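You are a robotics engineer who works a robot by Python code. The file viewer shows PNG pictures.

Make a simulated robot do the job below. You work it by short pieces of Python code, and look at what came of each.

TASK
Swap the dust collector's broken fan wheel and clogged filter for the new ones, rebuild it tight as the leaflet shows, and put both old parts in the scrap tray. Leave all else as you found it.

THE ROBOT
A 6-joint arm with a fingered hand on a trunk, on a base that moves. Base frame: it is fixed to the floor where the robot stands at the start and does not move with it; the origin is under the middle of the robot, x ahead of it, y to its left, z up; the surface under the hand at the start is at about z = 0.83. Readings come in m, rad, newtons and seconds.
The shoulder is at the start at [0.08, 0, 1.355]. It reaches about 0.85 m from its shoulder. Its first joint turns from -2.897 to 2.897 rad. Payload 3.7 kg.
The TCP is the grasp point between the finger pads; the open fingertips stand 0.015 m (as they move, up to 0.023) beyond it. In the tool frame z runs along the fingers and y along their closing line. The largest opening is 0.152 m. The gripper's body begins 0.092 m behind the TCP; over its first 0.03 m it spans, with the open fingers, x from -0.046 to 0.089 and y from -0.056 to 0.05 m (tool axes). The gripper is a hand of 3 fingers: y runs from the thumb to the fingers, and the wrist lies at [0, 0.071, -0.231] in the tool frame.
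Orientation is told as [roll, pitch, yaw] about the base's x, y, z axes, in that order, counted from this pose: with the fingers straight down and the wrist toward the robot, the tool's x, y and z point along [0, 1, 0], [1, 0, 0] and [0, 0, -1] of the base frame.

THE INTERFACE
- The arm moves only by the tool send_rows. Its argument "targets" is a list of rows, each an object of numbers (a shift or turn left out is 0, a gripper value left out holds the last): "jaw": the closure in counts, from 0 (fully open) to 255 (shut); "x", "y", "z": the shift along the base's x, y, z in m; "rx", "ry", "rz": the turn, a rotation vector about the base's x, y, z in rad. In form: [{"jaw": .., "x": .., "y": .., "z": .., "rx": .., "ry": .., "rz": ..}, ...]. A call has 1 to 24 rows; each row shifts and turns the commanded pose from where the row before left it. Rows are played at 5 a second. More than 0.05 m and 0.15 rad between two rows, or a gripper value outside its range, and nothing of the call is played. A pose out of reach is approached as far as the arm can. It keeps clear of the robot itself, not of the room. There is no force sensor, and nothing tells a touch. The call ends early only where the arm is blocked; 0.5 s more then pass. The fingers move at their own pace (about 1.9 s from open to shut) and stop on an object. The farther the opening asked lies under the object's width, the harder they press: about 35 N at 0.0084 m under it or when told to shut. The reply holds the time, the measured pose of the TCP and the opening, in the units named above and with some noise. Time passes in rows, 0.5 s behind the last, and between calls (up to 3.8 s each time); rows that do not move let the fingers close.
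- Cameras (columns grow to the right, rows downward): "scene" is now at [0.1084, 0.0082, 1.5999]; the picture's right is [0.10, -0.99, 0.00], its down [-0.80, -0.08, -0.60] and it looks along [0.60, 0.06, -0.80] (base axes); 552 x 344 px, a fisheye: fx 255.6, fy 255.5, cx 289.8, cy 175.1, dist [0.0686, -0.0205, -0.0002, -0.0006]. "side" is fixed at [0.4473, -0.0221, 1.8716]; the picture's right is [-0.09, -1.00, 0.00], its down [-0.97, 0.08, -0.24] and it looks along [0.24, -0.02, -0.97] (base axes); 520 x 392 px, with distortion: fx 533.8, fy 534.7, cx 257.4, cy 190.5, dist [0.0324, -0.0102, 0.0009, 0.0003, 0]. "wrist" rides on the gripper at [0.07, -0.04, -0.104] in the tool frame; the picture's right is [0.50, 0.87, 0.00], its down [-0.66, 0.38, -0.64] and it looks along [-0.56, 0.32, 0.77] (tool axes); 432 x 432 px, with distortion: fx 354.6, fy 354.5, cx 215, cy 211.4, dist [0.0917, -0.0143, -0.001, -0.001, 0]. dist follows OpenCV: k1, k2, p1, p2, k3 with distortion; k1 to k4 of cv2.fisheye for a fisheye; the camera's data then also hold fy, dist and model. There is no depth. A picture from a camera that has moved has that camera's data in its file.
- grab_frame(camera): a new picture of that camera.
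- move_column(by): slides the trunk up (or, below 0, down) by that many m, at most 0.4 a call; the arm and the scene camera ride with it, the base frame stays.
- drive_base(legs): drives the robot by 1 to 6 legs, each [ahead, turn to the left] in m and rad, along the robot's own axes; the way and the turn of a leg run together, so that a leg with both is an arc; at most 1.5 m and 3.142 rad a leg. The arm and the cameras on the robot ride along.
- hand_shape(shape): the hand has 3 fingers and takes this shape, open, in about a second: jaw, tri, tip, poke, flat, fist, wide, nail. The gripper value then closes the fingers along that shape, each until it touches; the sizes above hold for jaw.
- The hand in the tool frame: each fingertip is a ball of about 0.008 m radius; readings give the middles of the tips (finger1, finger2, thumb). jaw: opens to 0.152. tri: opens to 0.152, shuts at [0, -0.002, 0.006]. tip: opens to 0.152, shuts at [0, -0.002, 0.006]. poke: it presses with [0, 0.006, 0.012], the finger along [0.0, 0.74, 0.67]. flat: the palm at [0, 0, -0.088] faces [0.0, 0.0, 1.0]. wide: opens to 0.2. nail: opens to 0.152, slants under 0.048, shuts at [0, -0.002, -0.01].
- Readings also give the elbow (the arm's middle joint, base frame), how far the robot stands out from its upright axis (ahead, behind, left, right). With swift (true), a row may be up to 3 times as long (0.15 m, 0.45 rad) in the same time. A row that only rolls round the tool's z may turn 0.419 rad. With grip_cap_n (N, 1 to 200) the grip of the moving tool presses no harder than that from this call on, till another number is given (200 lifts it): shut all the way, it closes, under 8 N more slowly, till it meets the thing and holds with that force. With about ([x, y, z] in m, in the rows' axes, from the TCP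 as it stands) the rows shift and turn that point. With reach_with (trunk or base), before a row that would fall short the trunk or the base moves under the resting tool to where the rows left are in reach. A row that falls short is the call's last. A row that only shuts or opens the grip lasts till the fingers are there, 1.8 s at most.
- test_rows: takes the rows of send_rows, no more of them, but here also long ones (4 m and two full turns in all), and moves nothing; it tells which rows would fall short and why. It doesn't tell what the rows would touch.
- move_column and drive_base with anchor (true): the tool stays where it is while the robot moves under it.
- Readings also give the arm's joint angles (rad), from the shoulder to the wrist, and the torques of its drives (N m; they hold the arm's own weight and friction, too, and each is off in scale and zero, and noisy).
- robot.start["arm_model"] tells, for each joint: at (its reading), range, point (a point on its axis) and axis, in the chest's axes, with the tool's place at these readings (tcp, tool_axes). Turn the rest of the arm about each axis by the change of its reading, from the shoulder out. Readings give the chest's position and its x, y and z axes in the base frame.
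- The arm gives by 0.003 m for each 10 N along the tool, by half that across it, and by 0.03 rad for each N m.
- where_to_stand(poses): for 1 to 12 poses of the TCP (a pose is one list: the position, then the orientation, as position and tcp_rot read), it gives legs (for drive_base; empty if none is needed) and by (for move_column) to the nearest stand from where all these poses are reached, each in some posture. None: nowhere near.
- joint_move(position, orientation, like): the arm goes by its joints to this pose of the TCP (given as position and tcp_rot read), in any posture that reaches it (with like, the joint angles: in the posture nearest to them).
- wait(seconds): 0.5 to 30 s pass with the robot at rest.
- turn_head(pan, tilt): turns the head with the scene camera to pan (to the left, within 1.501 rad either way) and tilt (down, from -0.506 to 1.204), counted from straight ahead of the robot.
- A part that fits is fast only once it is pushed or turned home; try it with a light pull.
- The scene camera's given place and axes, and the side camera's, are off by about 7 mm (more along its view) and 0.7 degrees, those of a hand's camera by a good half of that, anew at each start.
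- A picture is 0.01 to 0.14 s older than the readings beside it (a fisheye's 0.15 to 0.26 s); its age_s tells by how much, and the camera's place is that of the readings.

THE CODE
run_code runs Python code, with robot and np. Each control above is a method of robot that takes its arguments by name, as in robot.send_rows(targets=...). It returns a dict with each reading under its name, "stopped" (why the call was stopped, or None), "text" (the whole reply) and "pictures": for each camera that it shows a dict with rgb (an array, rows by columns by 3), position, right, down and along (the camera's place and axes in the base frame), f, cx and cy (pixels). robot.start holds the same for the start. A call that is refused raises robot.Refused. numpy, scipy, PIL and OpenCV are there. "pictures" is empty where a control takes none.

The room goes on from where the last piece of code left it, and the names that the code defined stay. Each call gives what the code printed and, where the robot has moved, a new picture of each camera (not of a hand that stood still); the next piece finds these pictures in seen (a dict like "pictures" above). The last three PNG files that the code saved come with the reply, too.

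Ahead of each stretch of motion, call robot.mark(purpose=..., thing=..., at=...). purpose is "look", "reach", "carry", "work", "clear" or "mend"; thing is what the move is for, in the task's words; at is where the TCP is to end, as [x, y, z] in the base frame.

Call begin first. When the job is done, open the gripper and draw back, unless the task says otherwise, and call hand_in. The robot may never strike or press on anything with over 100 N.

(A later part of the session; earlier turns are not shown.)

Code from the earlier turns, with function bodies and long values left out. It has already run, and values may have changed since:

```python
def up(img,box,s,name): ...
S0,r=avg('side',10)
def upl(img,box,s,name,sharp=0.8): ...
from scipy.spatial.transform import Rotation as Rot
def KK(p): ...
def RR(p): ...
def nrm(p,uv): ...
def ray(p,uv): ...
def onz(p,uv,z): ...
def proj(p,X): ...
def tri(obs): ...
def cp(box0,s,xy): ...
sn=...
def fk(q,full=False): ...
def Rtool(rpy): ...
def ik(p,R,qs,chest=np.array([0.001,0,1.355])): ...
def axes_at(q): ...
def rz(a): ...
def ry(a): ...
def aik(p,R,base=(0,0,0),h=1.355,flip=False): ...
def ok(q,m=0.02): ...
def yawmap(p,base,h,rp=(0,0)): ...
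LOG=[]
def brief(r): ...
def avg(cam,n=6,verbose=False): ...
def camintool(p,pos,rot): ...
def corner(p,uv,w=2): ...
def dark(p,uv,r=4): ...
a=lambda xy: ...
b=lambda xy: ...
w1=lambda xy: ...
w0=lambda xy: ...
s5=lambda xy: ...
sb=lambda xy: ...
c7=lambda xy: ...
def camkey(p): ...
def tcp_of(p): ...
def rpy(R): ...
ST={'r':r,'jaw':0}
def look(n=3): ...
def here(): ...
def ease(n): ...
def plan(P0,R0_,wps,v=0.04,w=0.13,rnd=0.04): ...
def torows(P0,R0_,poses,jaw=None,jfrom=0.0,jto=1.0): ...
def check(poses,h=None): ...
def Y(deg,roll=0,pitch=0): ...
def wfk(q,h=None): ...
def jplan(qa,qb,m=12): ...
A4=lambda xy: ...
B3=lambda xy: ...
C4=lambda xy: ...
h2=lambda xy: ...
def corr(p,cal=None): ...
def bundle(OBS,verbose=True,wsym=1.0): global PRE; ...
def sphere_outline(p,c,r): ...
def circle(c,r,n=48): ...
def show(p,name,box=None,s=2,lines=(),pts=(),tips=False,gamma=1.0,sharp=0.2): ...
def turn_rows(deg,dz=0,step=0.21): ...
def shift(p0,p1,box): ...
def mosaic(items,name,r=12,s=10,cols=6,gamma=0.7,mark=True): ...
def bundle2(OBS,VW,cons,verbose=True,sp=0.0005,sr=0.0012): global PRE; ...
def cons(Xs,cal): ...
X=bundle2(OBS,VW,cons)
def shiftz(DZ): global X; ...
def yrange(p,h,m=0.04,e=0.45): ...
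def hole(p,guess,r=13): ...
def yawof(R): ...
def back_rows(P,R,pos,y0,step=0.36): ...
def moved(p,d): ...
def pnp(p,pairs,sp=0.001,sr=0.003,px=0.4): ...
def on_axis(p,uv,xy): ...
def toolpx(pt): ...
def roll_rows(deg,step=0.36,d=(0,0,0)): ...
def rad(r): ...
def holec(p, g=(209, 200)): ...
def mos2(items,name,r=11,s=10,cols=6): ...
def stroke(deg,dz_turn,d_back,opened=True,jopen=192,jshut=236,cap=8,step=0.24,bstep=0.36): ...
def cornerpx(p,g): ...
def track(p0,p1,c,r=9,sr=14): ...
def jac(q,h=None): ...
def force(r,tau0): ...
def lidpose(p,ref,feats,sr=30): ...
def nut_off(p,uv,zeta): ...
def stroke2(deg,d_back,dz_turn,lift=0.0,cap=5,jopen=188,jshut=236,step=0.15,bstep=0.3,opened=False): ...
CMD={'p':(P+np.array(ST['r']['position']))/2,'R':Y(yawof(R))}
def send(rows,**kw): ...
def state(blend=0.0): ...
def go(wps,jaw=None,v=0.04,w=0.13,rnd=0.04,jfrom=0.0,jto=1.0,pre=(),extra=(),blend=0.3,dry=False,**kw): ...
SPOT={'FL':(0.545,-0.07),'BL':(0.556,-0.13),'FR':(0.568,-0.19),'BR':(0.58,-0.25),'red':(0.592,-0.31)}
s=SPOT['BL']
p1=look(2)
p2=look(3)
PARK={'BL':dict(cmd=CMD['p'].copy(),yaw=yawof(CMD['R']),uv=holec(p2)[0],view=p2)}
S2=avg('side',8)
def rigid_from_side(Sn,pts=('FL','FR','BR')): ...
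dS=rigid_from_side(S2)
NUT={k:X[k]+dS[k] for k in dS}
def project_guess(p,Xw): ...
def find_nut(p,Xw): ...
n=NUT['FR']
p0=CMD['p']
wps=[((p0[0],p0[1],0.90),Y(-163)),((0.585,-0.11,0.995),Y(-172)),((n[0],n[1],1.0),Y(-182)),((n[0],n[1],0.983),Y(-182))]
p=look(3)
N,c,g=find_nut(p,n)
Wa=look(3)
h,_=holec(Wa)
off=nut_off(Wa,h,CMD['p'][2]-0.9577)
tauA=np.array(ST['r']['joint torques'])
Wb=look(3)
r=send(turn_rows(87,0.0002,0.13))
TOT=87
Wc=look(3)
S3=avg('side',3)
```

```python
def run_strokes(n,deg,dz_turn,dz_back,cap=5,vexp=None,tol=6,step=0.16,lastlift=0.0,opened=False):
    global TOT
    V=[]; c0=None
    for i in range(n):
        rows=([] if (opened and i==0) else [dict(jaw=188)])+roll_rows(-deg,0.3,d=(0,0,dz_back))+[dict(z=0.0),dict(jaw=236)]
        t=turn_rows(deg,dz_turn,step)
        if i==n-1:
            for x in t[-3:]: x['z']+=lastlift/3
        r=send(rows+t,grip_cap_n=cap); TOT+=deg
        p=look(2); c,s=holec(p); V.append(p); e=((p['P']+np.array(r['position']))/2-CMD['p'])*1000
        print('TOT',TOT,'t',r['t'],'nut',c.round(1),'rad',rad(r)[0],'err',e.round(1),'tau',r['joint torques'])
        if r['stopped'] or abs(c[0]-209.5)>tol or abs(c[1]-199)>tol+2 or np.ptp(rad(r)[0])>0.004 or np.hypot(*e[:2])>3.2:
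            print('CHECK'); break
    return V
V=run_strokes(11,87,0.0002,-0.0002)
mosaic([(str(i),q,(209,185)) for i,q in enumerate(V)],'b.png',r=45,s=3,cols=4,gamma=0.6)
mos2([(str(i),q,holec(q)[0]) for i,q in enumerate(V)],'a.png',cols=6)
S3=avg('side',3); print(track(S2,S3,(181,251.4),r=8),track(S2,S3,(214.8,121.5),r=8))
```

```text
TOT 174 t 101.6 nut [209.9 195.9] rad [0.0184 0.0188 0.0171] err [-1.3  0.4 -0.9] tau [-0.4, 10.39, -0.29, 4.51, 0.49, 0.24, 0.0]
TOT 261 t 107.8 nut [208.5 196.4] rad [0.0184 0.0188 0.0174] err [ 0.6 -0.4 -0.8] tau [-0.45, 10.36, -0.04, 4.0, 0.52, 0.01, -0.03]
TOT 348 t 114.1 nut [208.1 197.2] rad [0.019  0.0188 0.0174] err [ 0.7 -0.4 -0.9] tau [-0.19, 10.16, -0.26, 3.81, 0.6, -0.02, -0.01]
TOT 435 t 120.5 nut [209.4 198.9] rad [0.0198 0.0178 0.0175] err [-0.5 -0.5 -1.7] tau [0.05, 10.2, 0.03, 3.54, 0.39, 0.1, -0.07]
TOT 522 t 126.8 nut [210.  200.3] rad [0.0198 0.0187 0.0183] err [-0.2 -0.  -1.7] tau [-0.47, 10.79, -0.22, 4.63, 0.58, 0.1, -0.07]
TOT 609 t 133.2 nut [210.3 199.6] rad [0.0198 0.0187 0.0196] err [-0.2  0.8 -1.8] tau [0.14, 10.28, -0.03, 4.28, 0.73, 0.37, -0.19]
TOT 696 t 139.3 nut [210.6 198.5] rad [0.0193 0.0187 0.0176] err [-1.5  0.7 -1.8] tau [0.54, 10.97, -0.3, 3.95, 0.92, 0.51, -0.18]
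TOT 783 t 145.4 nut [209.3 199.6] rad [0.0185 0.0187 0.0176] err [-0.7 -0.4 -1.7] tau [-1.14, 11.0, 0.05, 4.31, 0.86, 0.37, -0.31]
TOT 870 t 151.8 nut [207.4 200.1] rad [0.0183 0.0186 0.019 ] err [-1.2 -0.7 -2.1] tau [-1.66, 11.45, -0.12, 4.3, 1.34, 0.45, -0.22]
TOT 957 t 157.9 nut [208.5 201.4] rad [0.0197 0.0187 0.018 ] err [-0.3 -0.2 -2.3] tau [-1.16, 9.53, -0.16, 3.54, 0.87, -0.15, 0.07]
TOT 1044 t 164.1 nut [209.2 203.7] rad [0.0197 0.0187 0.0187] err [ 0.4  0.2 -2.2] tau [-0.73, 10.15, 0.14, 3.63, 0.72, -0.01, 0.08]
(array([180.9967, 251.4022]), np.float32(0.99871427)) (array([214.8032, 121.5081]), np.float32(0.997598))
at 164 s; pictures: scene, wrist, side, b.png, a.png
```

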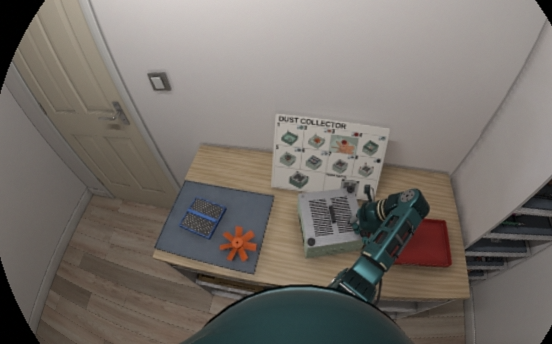

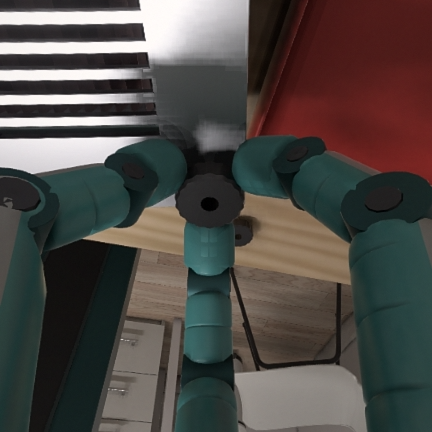

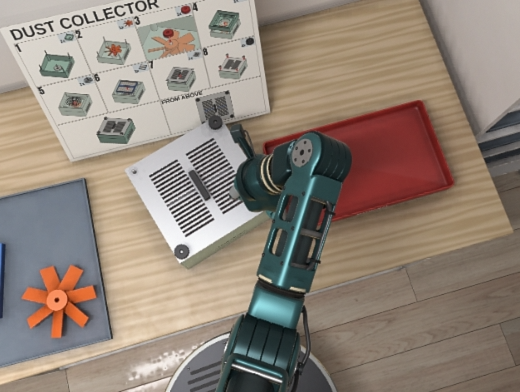

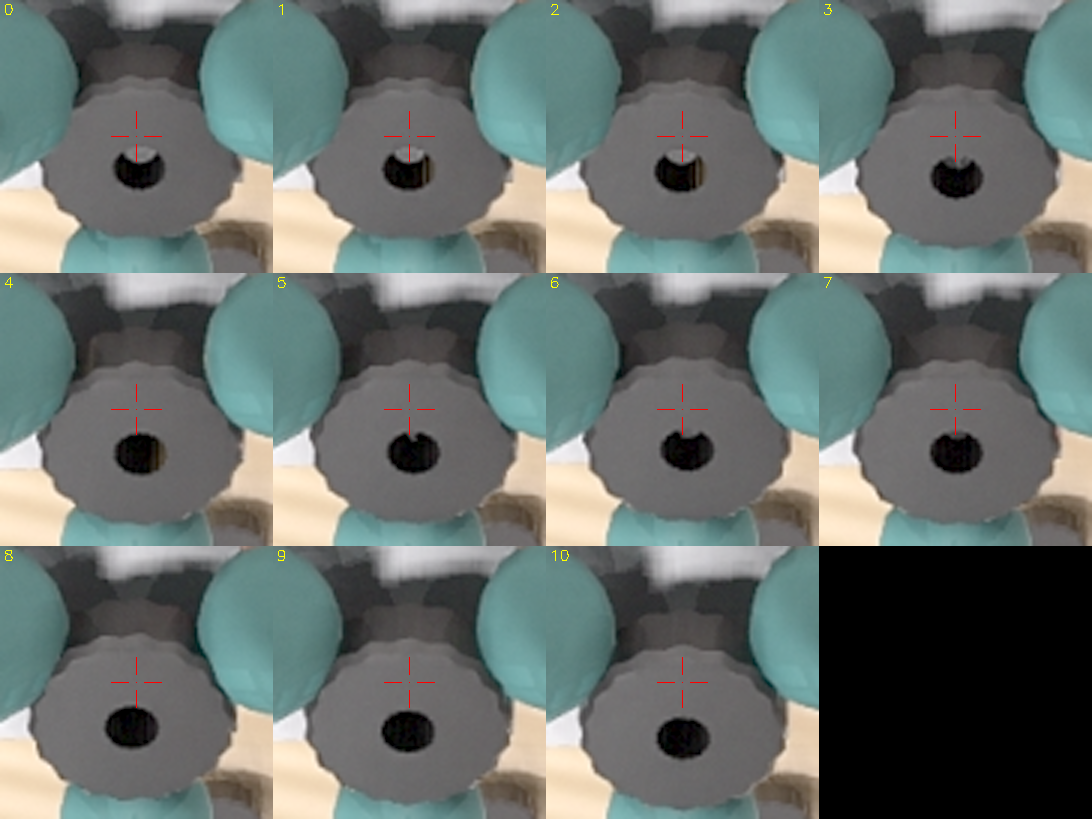

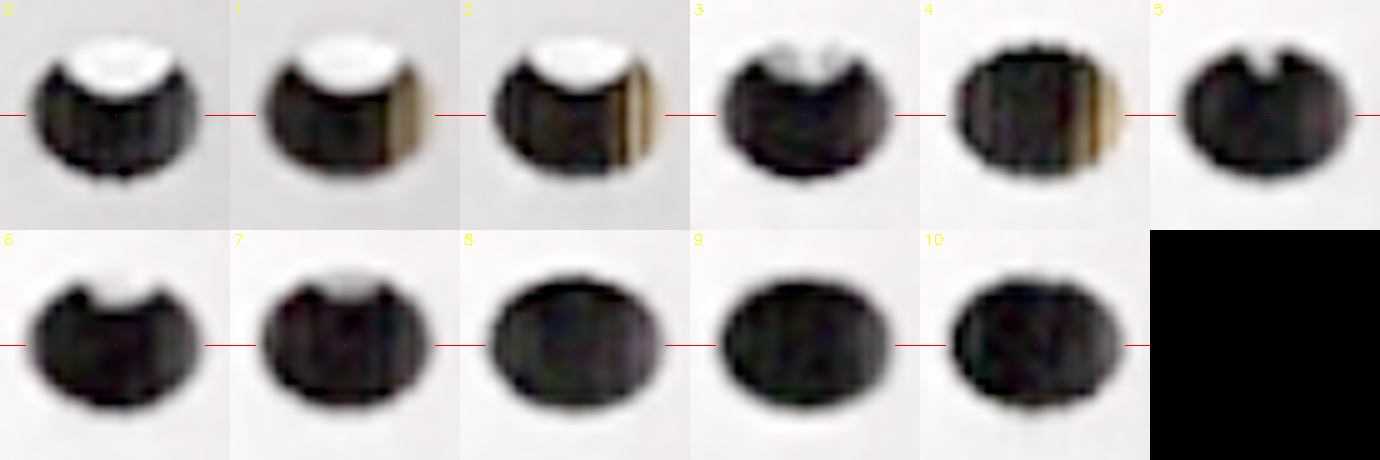

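```python
def send(rows,**kw):
    acc=np.zeros(6); out=[]
    for x in rows:
        v=np.array([x.get(k,0.0) for k in ('x','y','z','rx','ry','rz')])+acc; q=np.r_[np.round(v[:3],4),np.round(v[3:],4)]; acc=v-q
        y={k:float(a) for k,a in zip(('x','y','z','rx','ry','rz'),q) if a!=0}
        if 'jaw' in x: y['jaw']=float(round(x['jaw']))
        out.append(y or dict(z=0.0))
    for i in range(0,len(out),24):
        part=out[i:i+24]
        r=robot.send_rows(targets=part,**kw); ST['r']=r
        for x in part:
            if 'jaw' in x: ST['jaw']=x['jaw']
            CMD['p']=CMD['p']+[x.get('x',0),x.get('y',0),x.get('z',0)]
            CMD['R']=Rot.from_rotvec([x.get('rx',0),x.get('ry',0),x.get('rz',0)]).as_matrix()@CMD['R']
        if r['stopped']: print('STOPPED',r['stopped'],r['text']); break
    return r
def pulltest(dz=0.003):
    tauA=np.array(ST['r']['joint torques']); c0=holec(LOG[-1])[0]
    r=send([dict(z=dz/2),dict(z=dz/2)]); state(); p=look(2); c=holec(p)[0]; F=force(r,tauA)[0]
    print('nut moved in picture',(c-c0).round(1),'F',F.round(1),rad(r)); return p
p=pulltest(0.004)
mosaic([('',V[-1],(209,185)),('',p,(209,185))],'b.png',r=70,s=4,cols=2,gamma=0.6)
```

```text
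t 165.0 cmd [ 0.662  -0.0544  0.9682] yaw -95.0 err mm [-0.5 -0.3 -5. ] deg [ 0.11 -0.11 -0.05] gap 0.0238 h 1.4646 q [0.648, 0.419, 0.0, 1.391, 0.723, -1.948, 1.491]
nut moved in picture [ 0.1 -3.2] F [ 0.4 -1.7  5.5] (array([0.0197, 0.0179, 0.0175]), array([0.005 , 0.0052, 0.0046]))
at 165 s; pictures: scene, wrist, side, b.png
```

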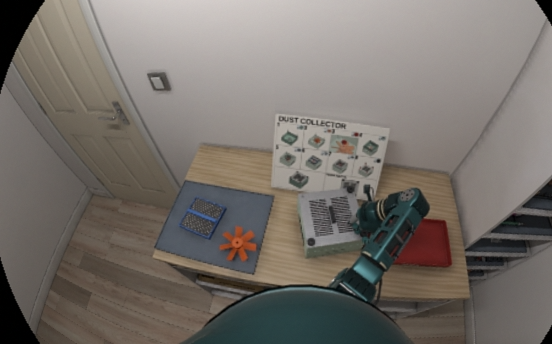

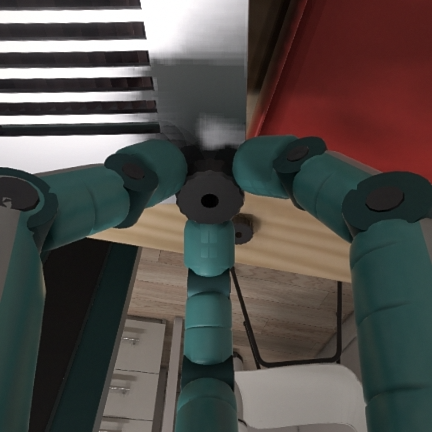

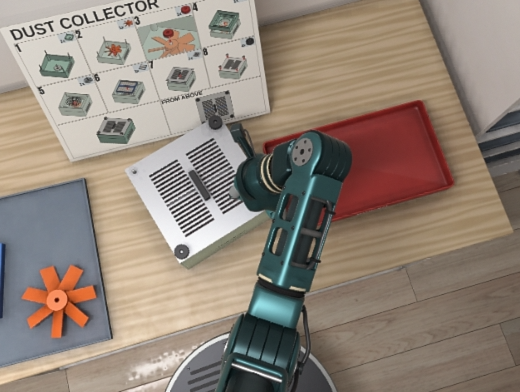

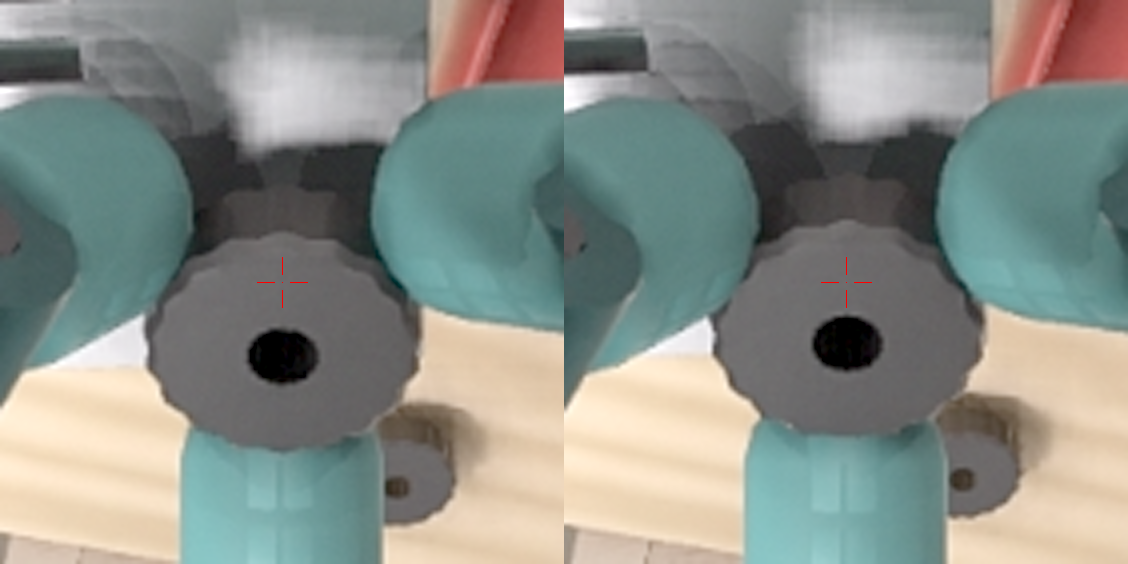

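```python
CMD['p'][2]-=0.002
V=run_strokes(1,87,0.0002,-0.0028,lastlift=0.0025)
print(force(ST['r'],np.array([-0.5,10.3,0,3.9,0.6,0,0]))[0].round(1))
mosaic([('',p,(209,185)),('',V[-1],(209,185))],'b.png',r=70,s=4,cols=2,gamma=0.6)
state()
```

```text
TOT 1131 t 171.2 nut [208.3 201.2] rad [0.0184 0.0189 0.0187] err [-0.6  0.2 -0.9] tau [0.35, 10.78, 0.22, 4.24, 0.55, 0.26, -0.01]
[ 0.5 -1.4  0.7]
t 171.2 cmd [ 0.662  -0.0544  0.9661] yaw -95.0 err mm [-0.6  0.2 -0.9] deg [ 0.   -0.3  -0.08] gap 0.0205 h 1.4647 q [0.648, 0.417, 0.0, 1.4, 0.724, -1.951, 1.494]
at 171 s; pictures: scene, wrist, side, b.png
```

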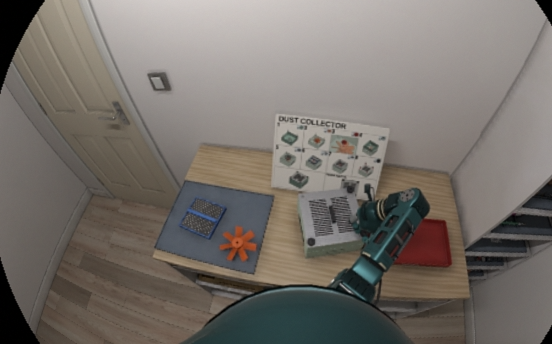

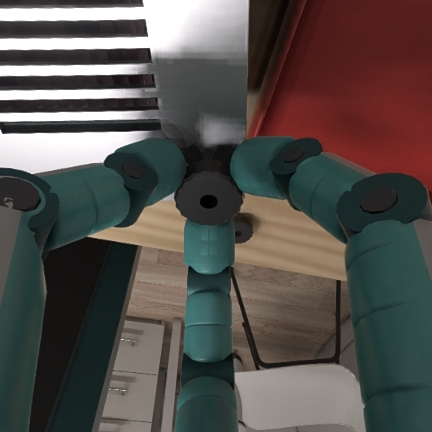

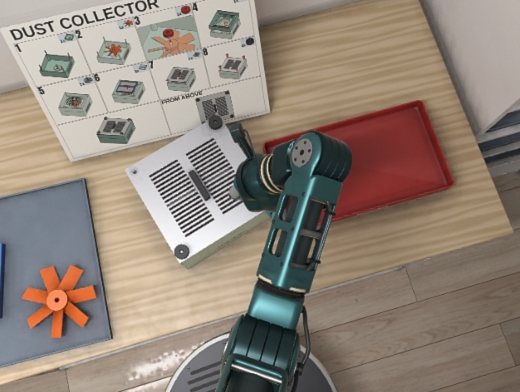

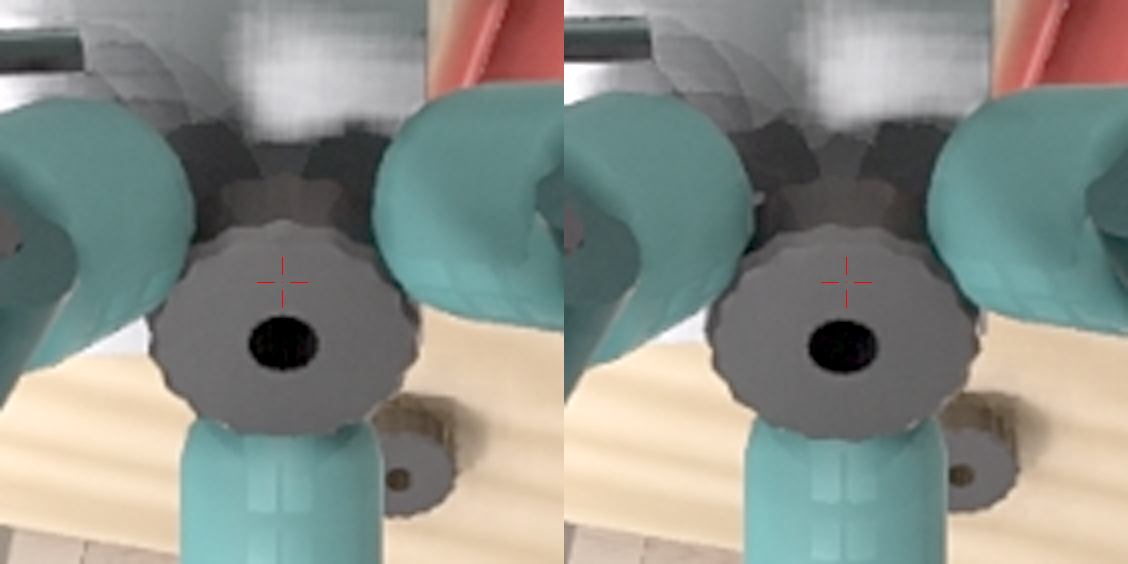

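```python
def park_nut(k,wps_mid,yaw,zrel=0.8497):
    s=SPOT[k]
    robot.mark(purpose='carry',thing=NAME[k]+', to the bench',at=[s[0],s[1],0.85])
    go(wps_mid+[((s[0],s[1],0.91),Y(yaw)),((s[0],s[1],zrel+0.004),Y(yaw))],rnd=0.022,extra=[dict(z=-0.0025),dict(z=-0.0015)],blend=0)
    p1=look(2); c=holec(p1)[0]; print('in hand',c,rad(ST['r']))
    assert ST['r']['finger_gap']>0.015 and not ST['r']['stopped']
    robot.mark(purpose='clear',thing=NAME[k],at=[s[0],s[1],0.9])
    send([dict(jaw=186)]); state(0.3); p2=look(2); print('parked',holec(p2))
    PARK[k]=dict(cmd=CMD['p'].copy(),yaw=yawof(CMD['R']),uv=holec(p2)[0],view=p2)
    mosaic([('',p1,(209,190)),('',p2,(209,190))],'a.png',r=60,s=4,cols=2,gamma=0.6)
NAME={'FL':'front left thumb nut','FR':'front right thumb nut','BL':'rear left thumb nut','BR':'rear right thumb nut','red':'red fan nut'}
NUT['FR']=np.array([CMD['p'][0]-0.0004,CMD['p'][1],0.9577])
p=pulltest(0.004)
assert abs(holec(p)[0][1]-201.2)<1.6
p0=CMD['p']
park_nut('FR',[((p0[0],p0[1],0.992),Y(-103)),((0.60,-0.15,0.985),Y(-150))],-165)
```

```text
t 172.1 cmd [ 0.662  -0.0544  0.9701] yaw -95.0 err mm [-0.5  0.4 -0.7] deg [ 0.08 -0.27 -0.2 ] gap 0.0205 h 1.4642 q [0.648, 0.421, 0.0, 1.412, 0.728, -1.962, 1.506]
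nut moved in picture [-0.2 -0. ] F [-0.3  0.8  0.5] (array([0.0184, 0.0189, 0.0187]), array([0.0069, 0.0058, 0.0063]))
t 175.7 cmd [ 0.568  -0.19    0.8497] yaw -165.0 err mm [-1.5  0.4 -1.2] deg [ 0.03 -0.01  0.19] gap 0.0205 h 1.4642 q [1.049, 0.168, 0.0, 1.332, 0.648, -1.194, 1.929]
in hand [208.4636 201.1584] (array([0.0184, 0.0189, 0.0187]), array([0.0069, 0.0058, 0.0063]))
t 177.0 cmd [ 0.568  -0.19    0.8497] yaw -165.0 err mm [-1.4  0.3 -1. ] deg [-0.04 -0.03  0.2 ] gap 0.0405 h 1.4642 q [1.049, 0.168, 0.0, 1.332, 0.648, -1.194, 1.929]
parked (array([208.263 , 194.1063]), np.float64(1.0157107438827073))
at 177 s; pictures: scene, wrist, side, a.png
```

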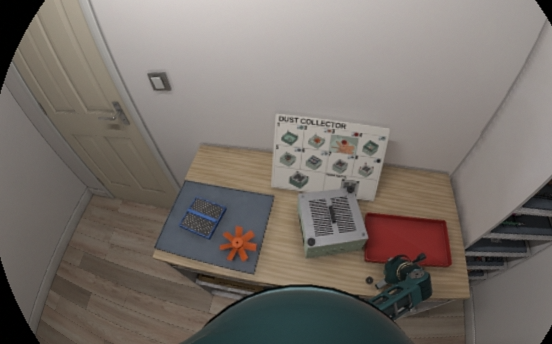

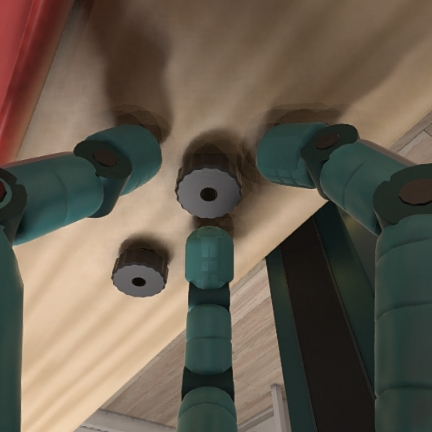

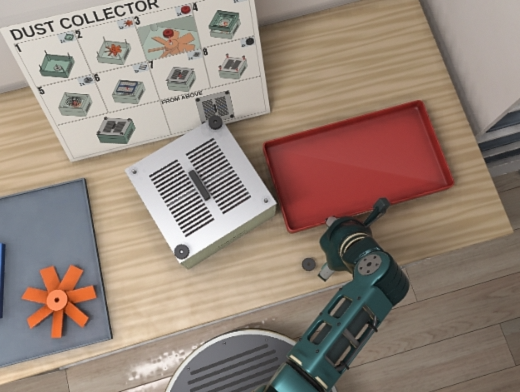

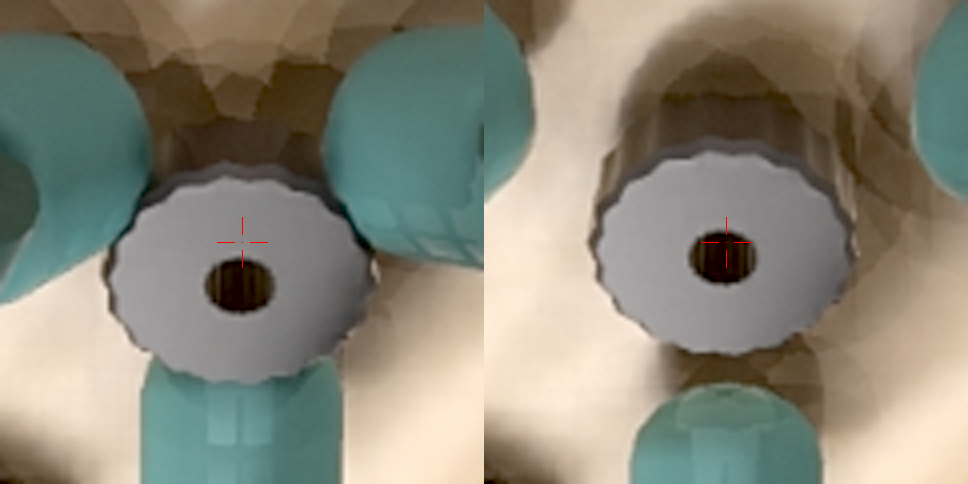

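```python
def column(by,anchor=False):
    h0=ST['r']['chest position'][2]
    r=robot.move_column(by=float(by),anchor=True) if anchor else robot.move_column(by=float(by)); ST['r']=r
    if not anchor: CMD['p']=CMD['p']+[0,0,by]
    if r['stopped']: print('STOPPED',r['text'])
    return state(0.5)
def approach_nut(k,wps_mid,y0,zg=0.964,ztop=0.9577,jaw=None):
    n=NUT[k]
    robot.mark(purpose='reach',thing=NAME[k],at=[float(n[0]),float(n[1]),zg])
    go(wps_mid+[((n[0],n[1],zg+0.036),Y(y0)),((n[0],n[1],zg+0.019),Y(y0))],rnd=0.025,jaw=jaw)
    p=look(3); N,c,g=find_nut(p,[n[0],n[1],ztop]); off=N-p['P']; print('hover',N,c,g,off*1000)
    assert np.hypot(*off[:2])<0.007
    go([((CMD['p'][0]+off[0],CMD['p'][1]+off[1],zg),Y(y0))],v=0.012,blend=0)
    Wa=look(3); h,_=holec(Wa); off=nut_off(Wa,h,(CMD['p'][2]+Wa['P'][2])/2-ztop); print('down',h,off*1000)
    mosaic([('',p,c),('',Wa,h)],'c.png',r=55,s=4,cols=2,gamma=0.6)
    return off,Wa
def first_stroke(k,off,deg,cap=8):
    global TOT
    assert np.hypot(*off[:2])<0.0025
    robot.mark(purpose='work',thing=NAME[k]+': unscrew',at=[float(x) for x in CMD['p']])
    r=send([dict(x=0.7*off[0],y=0.7*off[1],jaw=200),dict(jaw=236)],grip_cap_n=cap); print(rad(r)); Wb=look(3)
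    r=send(turn_rows(deg,0.0,0.13)); TOT=deg; state(); print(rad(r),r['joint torques']); Wc=look(3); print(holec(Wb)[0],holec(Wc)[0])
    mosaic([(str(i),q,holec(q)[0]) for i,q in enumerate((Wb,Wc))],'b.png',r=42,s=6,cols=2,gamma=0.6)
column(0.013)
p0=CMD['p']
off,Wa=approach_nut('FL',[((p0[0],p0[1],0.90),Y(-165)),((0.565,-0.10,0.995),Y(-165))],-160)
first_stroke('FL',off,80)
S3=avg('side',3); print(track(S2,S3,(214.8,121.5),r=8))
```

```text
t 177.8 cmd [ 0.5676 -0.1899  0.8624] yaw -164.9 err mm [ 0.1 -1.5 -0.6] deg [-0.07  0.04  0.17] gap 0.0405 h 1.4761 q [1.049, 0.168, 0.0, 1.335, 0.648, -1.197, 1.93]
t 180.8 cmd [0.5812 0.098  0.983 ] yaw -160.0 err mm [-0.6  1.6  0.4] deg [ 0.17 -0.15 -0.28] gap 0.0405 h 1.4759 q [0.129, -0.075, 0.0, 2.091, 0.148, -1.328, 2.937]
hover [0.5813 0.0999 0.9577] [207.8352 162.8399] [211.4695 160.6018] [  1.4642   0.091  -26.0658]
t 181.5 cmd [0.5825 0.0986 0.964 ] yaw -160.0 err mm [-0.4  1.4  0.3] deg [ 0.28 -0.16 -0.22] gap 0.0405 h 1.4759 q [0.127, -0.087, 0.0, 2.026, 0.152, -1.253, 2.925]
down [210.999  191.5457] [-0.0017 -0.7777 -6.4925]
(array([0.0203, 0.0185, 0.0189]), array([0.0058, 0.0052, 0.0048]))
t 186.0 cmd [0.5825 0.0981 0.964 ] yaw -80.0 err mm [-0.5  0.5  0.2] deg [ 0.07 -0.1   0.04] gap 0.0242 h 1.4759 q [0.293, 0.138, 0.0, 1.765, 0.747, -1.96, 1.628]
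(array([0.0184, 0.0185, 0.0168]), array([0.0063, 0.0052, 0.0053])) [-0.53, 7.11, 0.08, 4.17, 0.81, 0.13, 0.01]
[208.2908 194.2844] [208.1934 195.5086]
(array([214.7922, 121.5117]), np.float32(0.9970162))
at 186 s; pictures: scene, wrist, side, c.png, b.png
```

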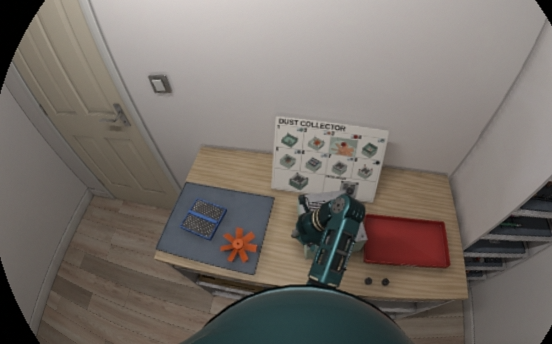

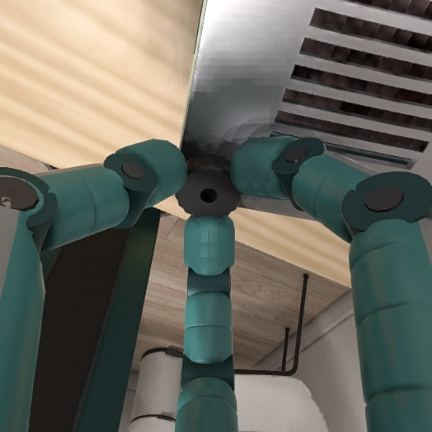

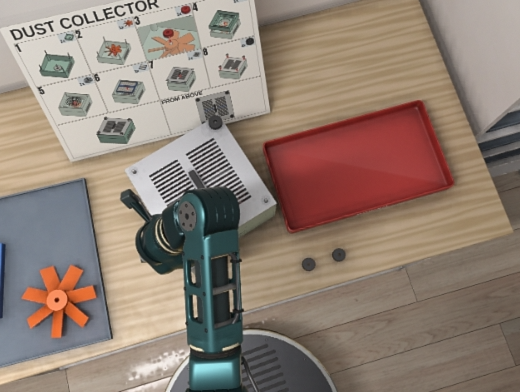

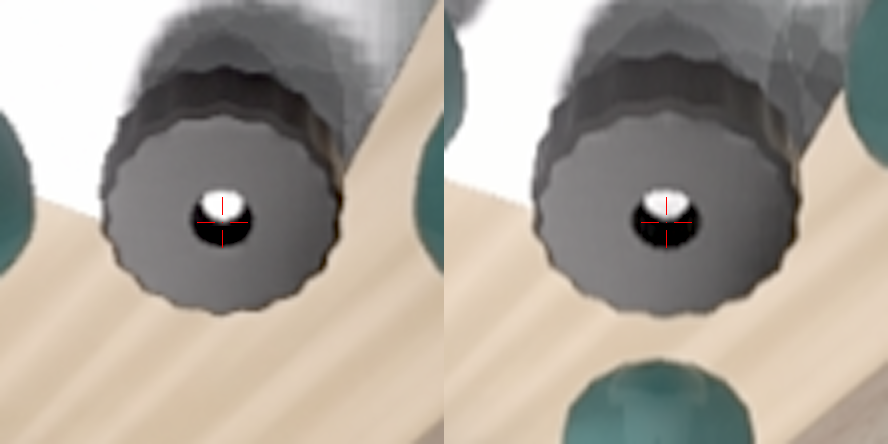

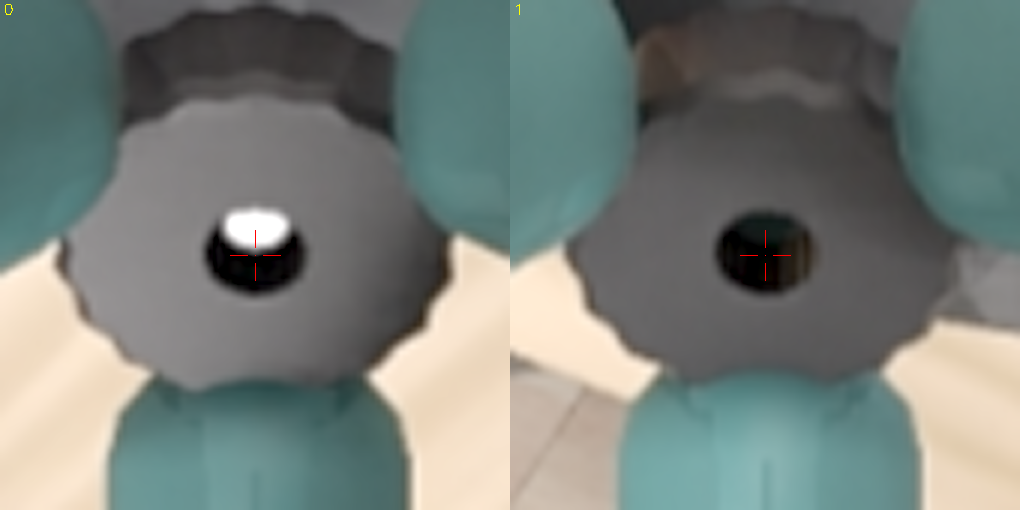

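```python
V0=[LOG[-1]]
V=run_strokes(4,80,0,0); V0+=V
mos2([(str(i),q,holec(q)[0]) for i,q in enumerate(V0)],'a.png',cols=5)
mosaic([(str(i),q,(209,185)) for i,q in enumerate(V0)],'b.png',r=45,s=3,cols=5,gamma=0.6)
```

```text
TOT 160 t 191.9 nut [211.1 195.6] rad [0.0184 0.0187 0.0176] err [-0.9 -0.3 -0.5] tau [1.03, 8.07, -0.02, 4.79, 0.39, 0.58, -0.38]
TOT 240 t 197.7 nut [210. 196.] rad [0.0181 0.0187 0.0176] err [-1.   0.4 -0.7] tau [-0.55, 7.66, -0.33, 3.79, 0.67, 0.63, -0.33]
TOT 320 t 203.5 nut [209.9 197.8] rad [0.0199 0.0196 0.0166] err [-0.5  0.3 -0.4] tau [0.49, 6.78, 0.09, 4.01, 0.58, 0.21, -0.12]
TOT 400 t 209.3 nut [210.2 197.5] rad [0.0189 0.0179 0.018 ] err [-0.6  0.5 -0.8] tau [-0.85, 6.04, -0.26, 3.5, 0.46, 0.08, -0.12]
at 209 s; pictures: scene, wrist, side, a.png, b.png
```

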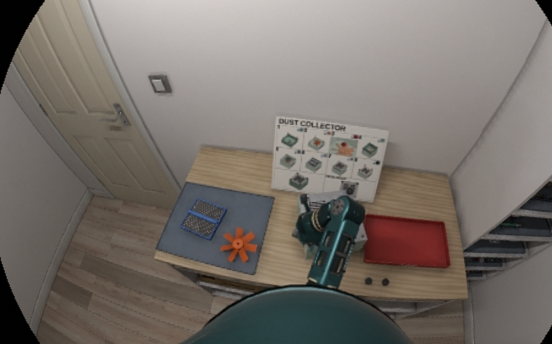

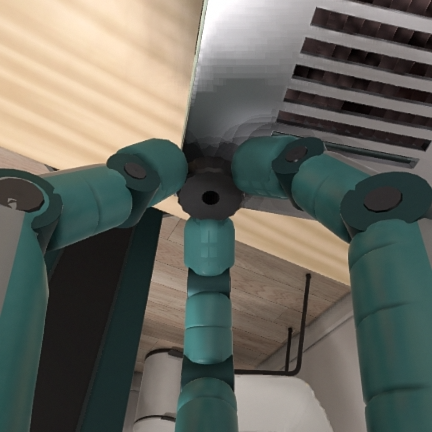

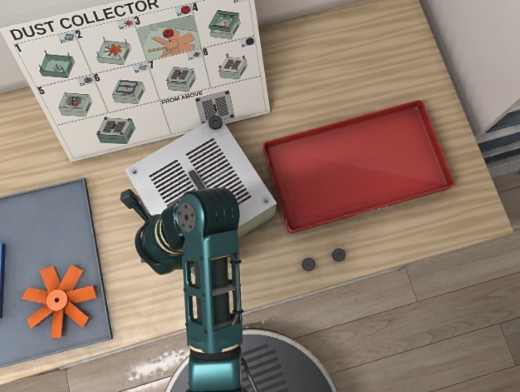

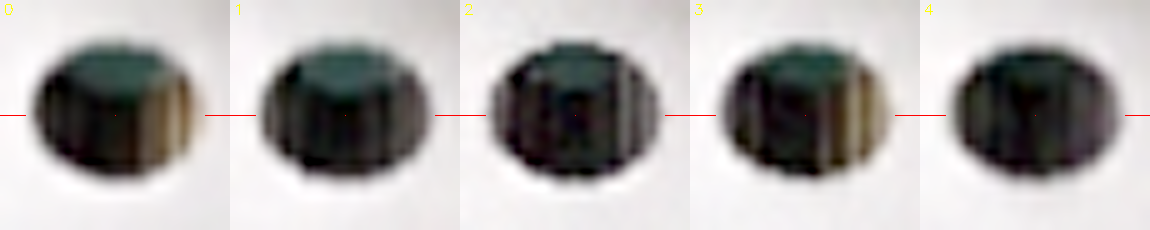

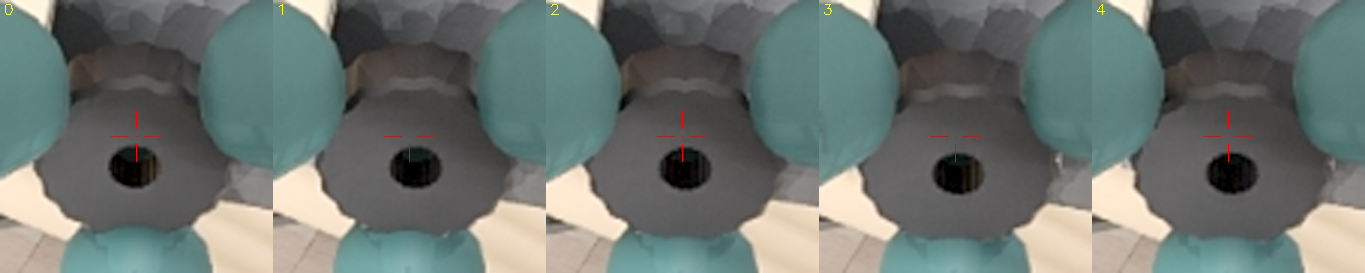

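```python
V=run_strokes(3,80,0,0.0002)
if TOT==640: V=run_strokes(6,80,0,0,lastlift=0.002)
if TOT==1120: p=pulltest(0.003)
S3=avg('side',3); print(track(S2,S3,(214.8,121.5),r=8))
```

```text
TOT 480 t 215.3 nut [210.6 196.5] rad [0.0186 0.0185 0.0165] err [-0.3  0.4 -0.5] tau [-0.05, 6.93, -0.25, 4.21, 0.53, 0.23, -0.08]
TOT 560 t 220.9 nut [208.8 196.6] rad [0.0191 0.0185 0.0182] err [-0.6 -0.2 -0.2] tau [-0.35, 6.98, -0.16, 3.8, 0.65, 0.26, -0.1]
TOT 640 t 226.5 nut [209.3 197.2] rad [0.0193 0.0185 0.0182] err [-0.8  0.3 -0.2] tau [-0.66, 6.44, -0.23, 3.91, 0.45, 0.08, -0.16]
TOT 720 t 232.2 nut [211.1 197.7] rad [0.0193 0.018  0.0184] err [-1.   1.1 -0.7] tau [0.06, 8.2, -0.19, 4.4, 0.71, 0.69, -0.21]
TOT 800 t 238.1 nut [209.  197.8] rad [0.0184 0.0197 0.0181] err [-0.7 -0.2 -0.7] tau [-0.24, 7.69, -0.21, 4.04, 0.7, 0.6, -0.22]
TOT 880 t 243.9 nut [208.5 198.8] rad [0.019  0.0184 0.0182] err [-0.5 -0.2 -0.5] tau [0.5, 7.59, -0.2, 4.57, 0.83, 0.04, -0.07]
TOT 960 t 249.6 nut [210.2 198.5] rad [0.0182 0.0184 0.018 ] err [ 0.1  0.8 -0. ] tau [-0.7, 6.57, -0.24, 3.58, 0.49, 0.2, -0.12]
TOT 1040 t 255.5 nut [210.8 198.3] rad [0.02   0.0184 0.0178] err [-1.6 -0.  -0.5] tau [-0.79, 8.37, -0.16, 4.03, 0.69, 0.76, -0.26]
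TOT 1120 t 261.2 nut [208.1 196.7] rad [0.0186 0.0184 0.0179] err [ 0.6 -0.4 -1.6] tau [-1.27, 7.43, -0.27, 4.37, 1.18, 0.23, -0.21]
t 261.8 cmd [0.5825 0.0981 0.9696] yaw -80.0 err mm [-0.1 -0.5 -3.7] deg [-0.18  0.09  0.17] gap 0.0209 h 1.4762 q [0.29, 0.138, 0.0, 1.778, 0.747, -1.969, 1.637]
nut moved in picture [ 0.1 -1.3] F [-1.2 -0.6  6.8] (array([0.0186, 0.0184, 0.0179]), array([0.0059, 0.0058, 0.0058]))
(array([214.8148, 121.4937]), np.float32(0.99727166))
at 262 s; pictures: scene, wrist, side
```

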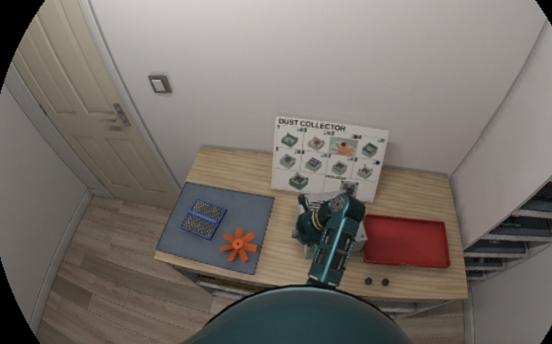

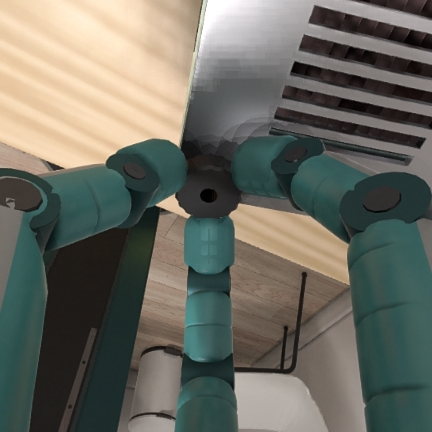

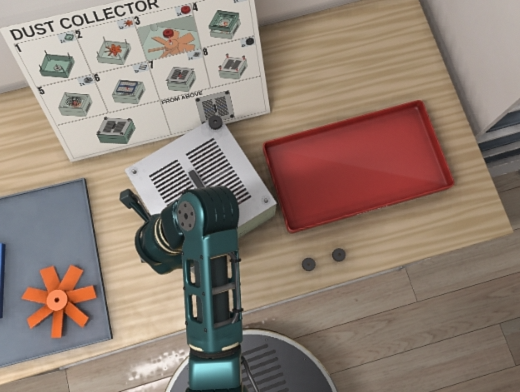

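```python
send([dict(z=-0.0048)])
V=run_strokes(1,80,0,0,lastlift=0.0025)
tauF=np.array([-0.4,6.8,0,3.95,0.55,0.1,-0.1]); print(force(ST['r'],tauF)[0].round(1)); state()
```

```text
TOT 1200 t 268.1 nut [208.5 199.5] rad [0.0192 0.0184 0.0189] err [-0.4  0.4 -0.7] tau [-0.73, 6.41, 0.29, 3.94, 0.62, 0.14, -0.04]
[-0.3  0.6 -0.3]
t 268.1 cmd [0.5825 0.0981 0.9673] yaw -80.0 err mm [-0.4  0.4 -0.7] deg [-0.12 -0.3   0.08] gap 0.0241 h 1.4757 q [0.291, 0.136, 0.0, 1.778, 0.747, -1.967, 1.635]
at 268 s; pictures: scene, wrist, side
```

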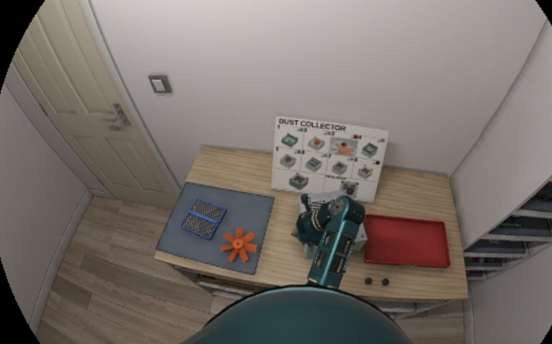

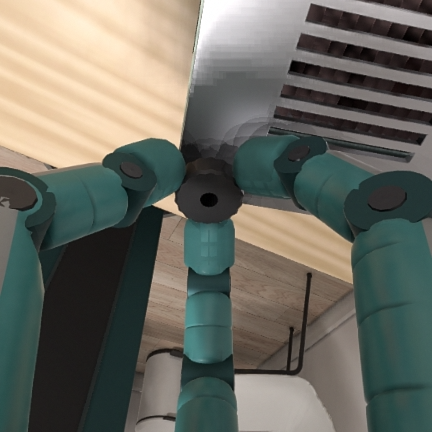

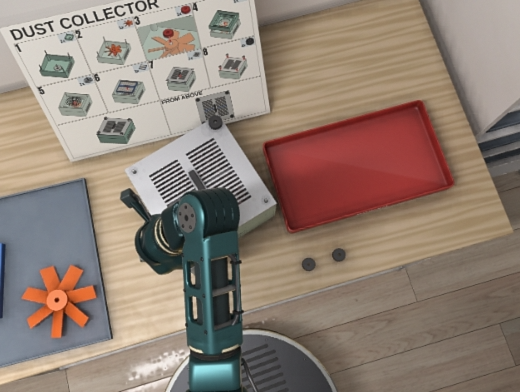

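```python
NUT['FL']=np.array([CMD['p'][0]-0.0004,CMD['p'][1]+0.0003,0.9577]); c0=holec(LOG[-1])[0]
p=pulltest(0.003)
assert abs(holec(p)[0][1]-c0[1])<0.9 and p['P'][2]>CMD['p'][2]-0.0022
p0=CMD['p']
park_nut('FL',[((p0[0],p0[1],0.992),Y(-90)),((0.548,-0.05,0.99),Y(-165))],-175)
```

```text
t 268.8 cmd [0.5825 0.0981 0.9703] yaw -80.0 err mm [-0.1  0.5  0.7] deg [-0.12 -0.14 -0.06] gap 0.0241 h 1.4757 q [0.29, 0.141, 0.0, 1.787, 0.75, -1.976, 1.648]
nut moved in picture [-0.  0.] F [ 0.2 -1.3  1.7] (array([0.0192, 0.0184, 0.0189]), array([0.006 , 0.0058, 0.0045]))
t 273.3 cmd [ 0.545  -0.07    0.8497] yaw -175.0 err mm [-1.1  0.8 -1.1] deg [-0.09  0.16  0.49] gap 0.0248 h 1.4757 q [0.742, -0.129, 0.0, 1.634, 0.452, -0.944, 2.393]
in hand [206.6955 200.7076] (array([0.02  , 0.0186, 0.0189]), array([0.0055, 0.0052, 0.0045]))
t 274.6 cmd [ 0.545  -0.07    0.8497] yaw -175.0 err mm [-1.   0.7 -1. ] deg [-0.13  0.16  0.49] gap 0.0416 h 1.4757 q [0.742, -0.131, 0.0, 1.634, 0.452, -0.946, 2.393]
parked (array([208.5409, 193.8498]), np.float64(0.9129154271910521))
at 275 s; pictures: scene, wrist, side, a.png
```

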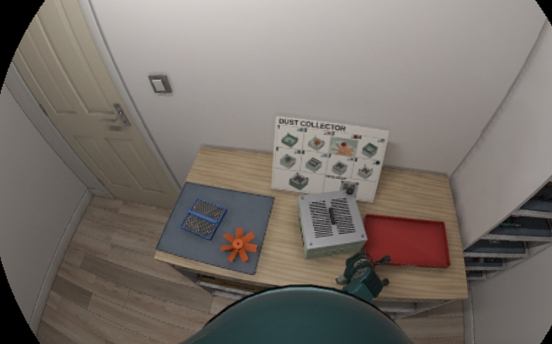

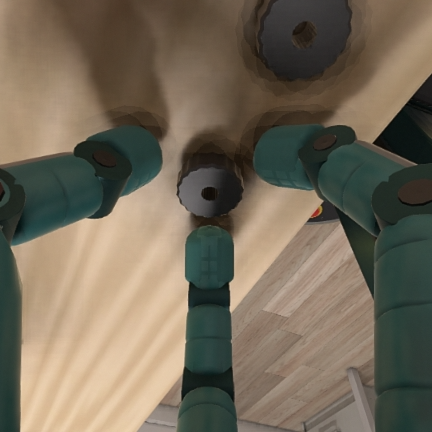

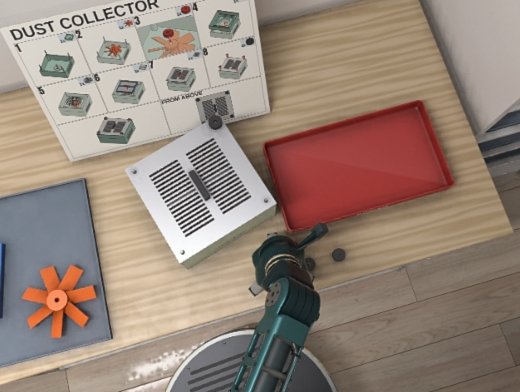

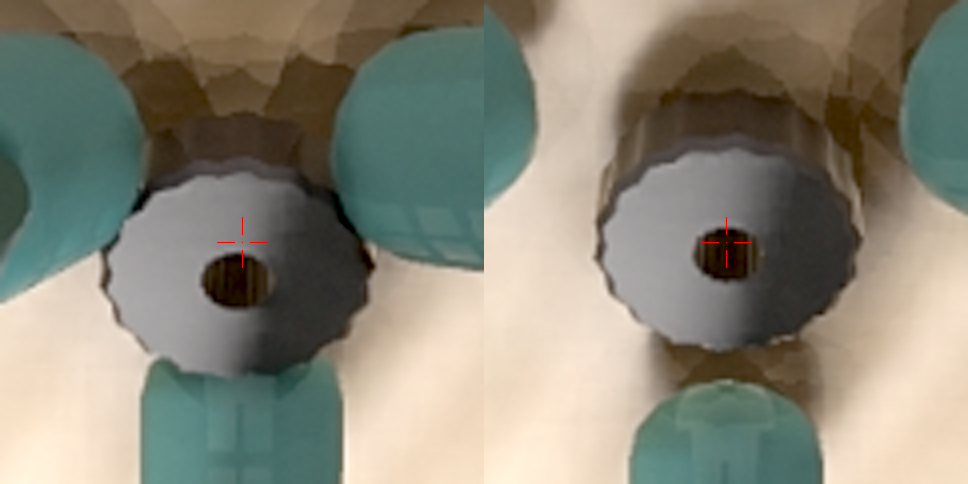

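```python
n=NUT['BR']; p0=CMD['p']
robot.mark(purpose='reach',thing=NAME['BR'],at=[float(n[0]),float(n[1]),0.964])
go([((p0[0],p0[1],0.90),Y(-175)),((0.575,-0.065,1.0),Y(-174)),((n[0],n[1],1.10),Y(-170))],rnd=0.035,v=0.045)
column(-0.117)
p=look(3); N,c,g=find_nut(p,[n[0],n[1],0.9577]); off=N-p['P']; print('hover',N,c,g,off*1000, yrange([N[0],N[1],0.966],ST['r']['chest position'][2],m=0.025))
show(p,'a.png',None,2,lines=[circle(N,0.0125),circle(N,0.0032)],gamma=0.7)
```

```text
t 277.6 cmd [0.8123 0.025  1.1   ] yaw -170.0 err mm [ 0.3 -0.7  0.2] deg [-0.08 -0.14 -0.1 ] gap 0.042 h 1.4757 q [0.311, 0.684, 0.0, 1.396, 0.15, -1.396, 2.934]
t 279.6 cmd [0.8124 0.0248 0.9831] yaw -170.0 err mm [ 0.3 -0.7  0.2] deg [-0.03 -0.24 -0.02] gap 0.042 h 1.364 q [0.312, 0.679, 0.0, 1.391, 0.15, -1.381, 2.932]
hover [0.8132 0.0236 0.9577] [207.2946 164.2014] [206.8022 167.5424] [  1.581   -0.0175 -25.2161] (-173, -79, 94)
at 280 s; pictures: scene, wrist, side, a.png
```

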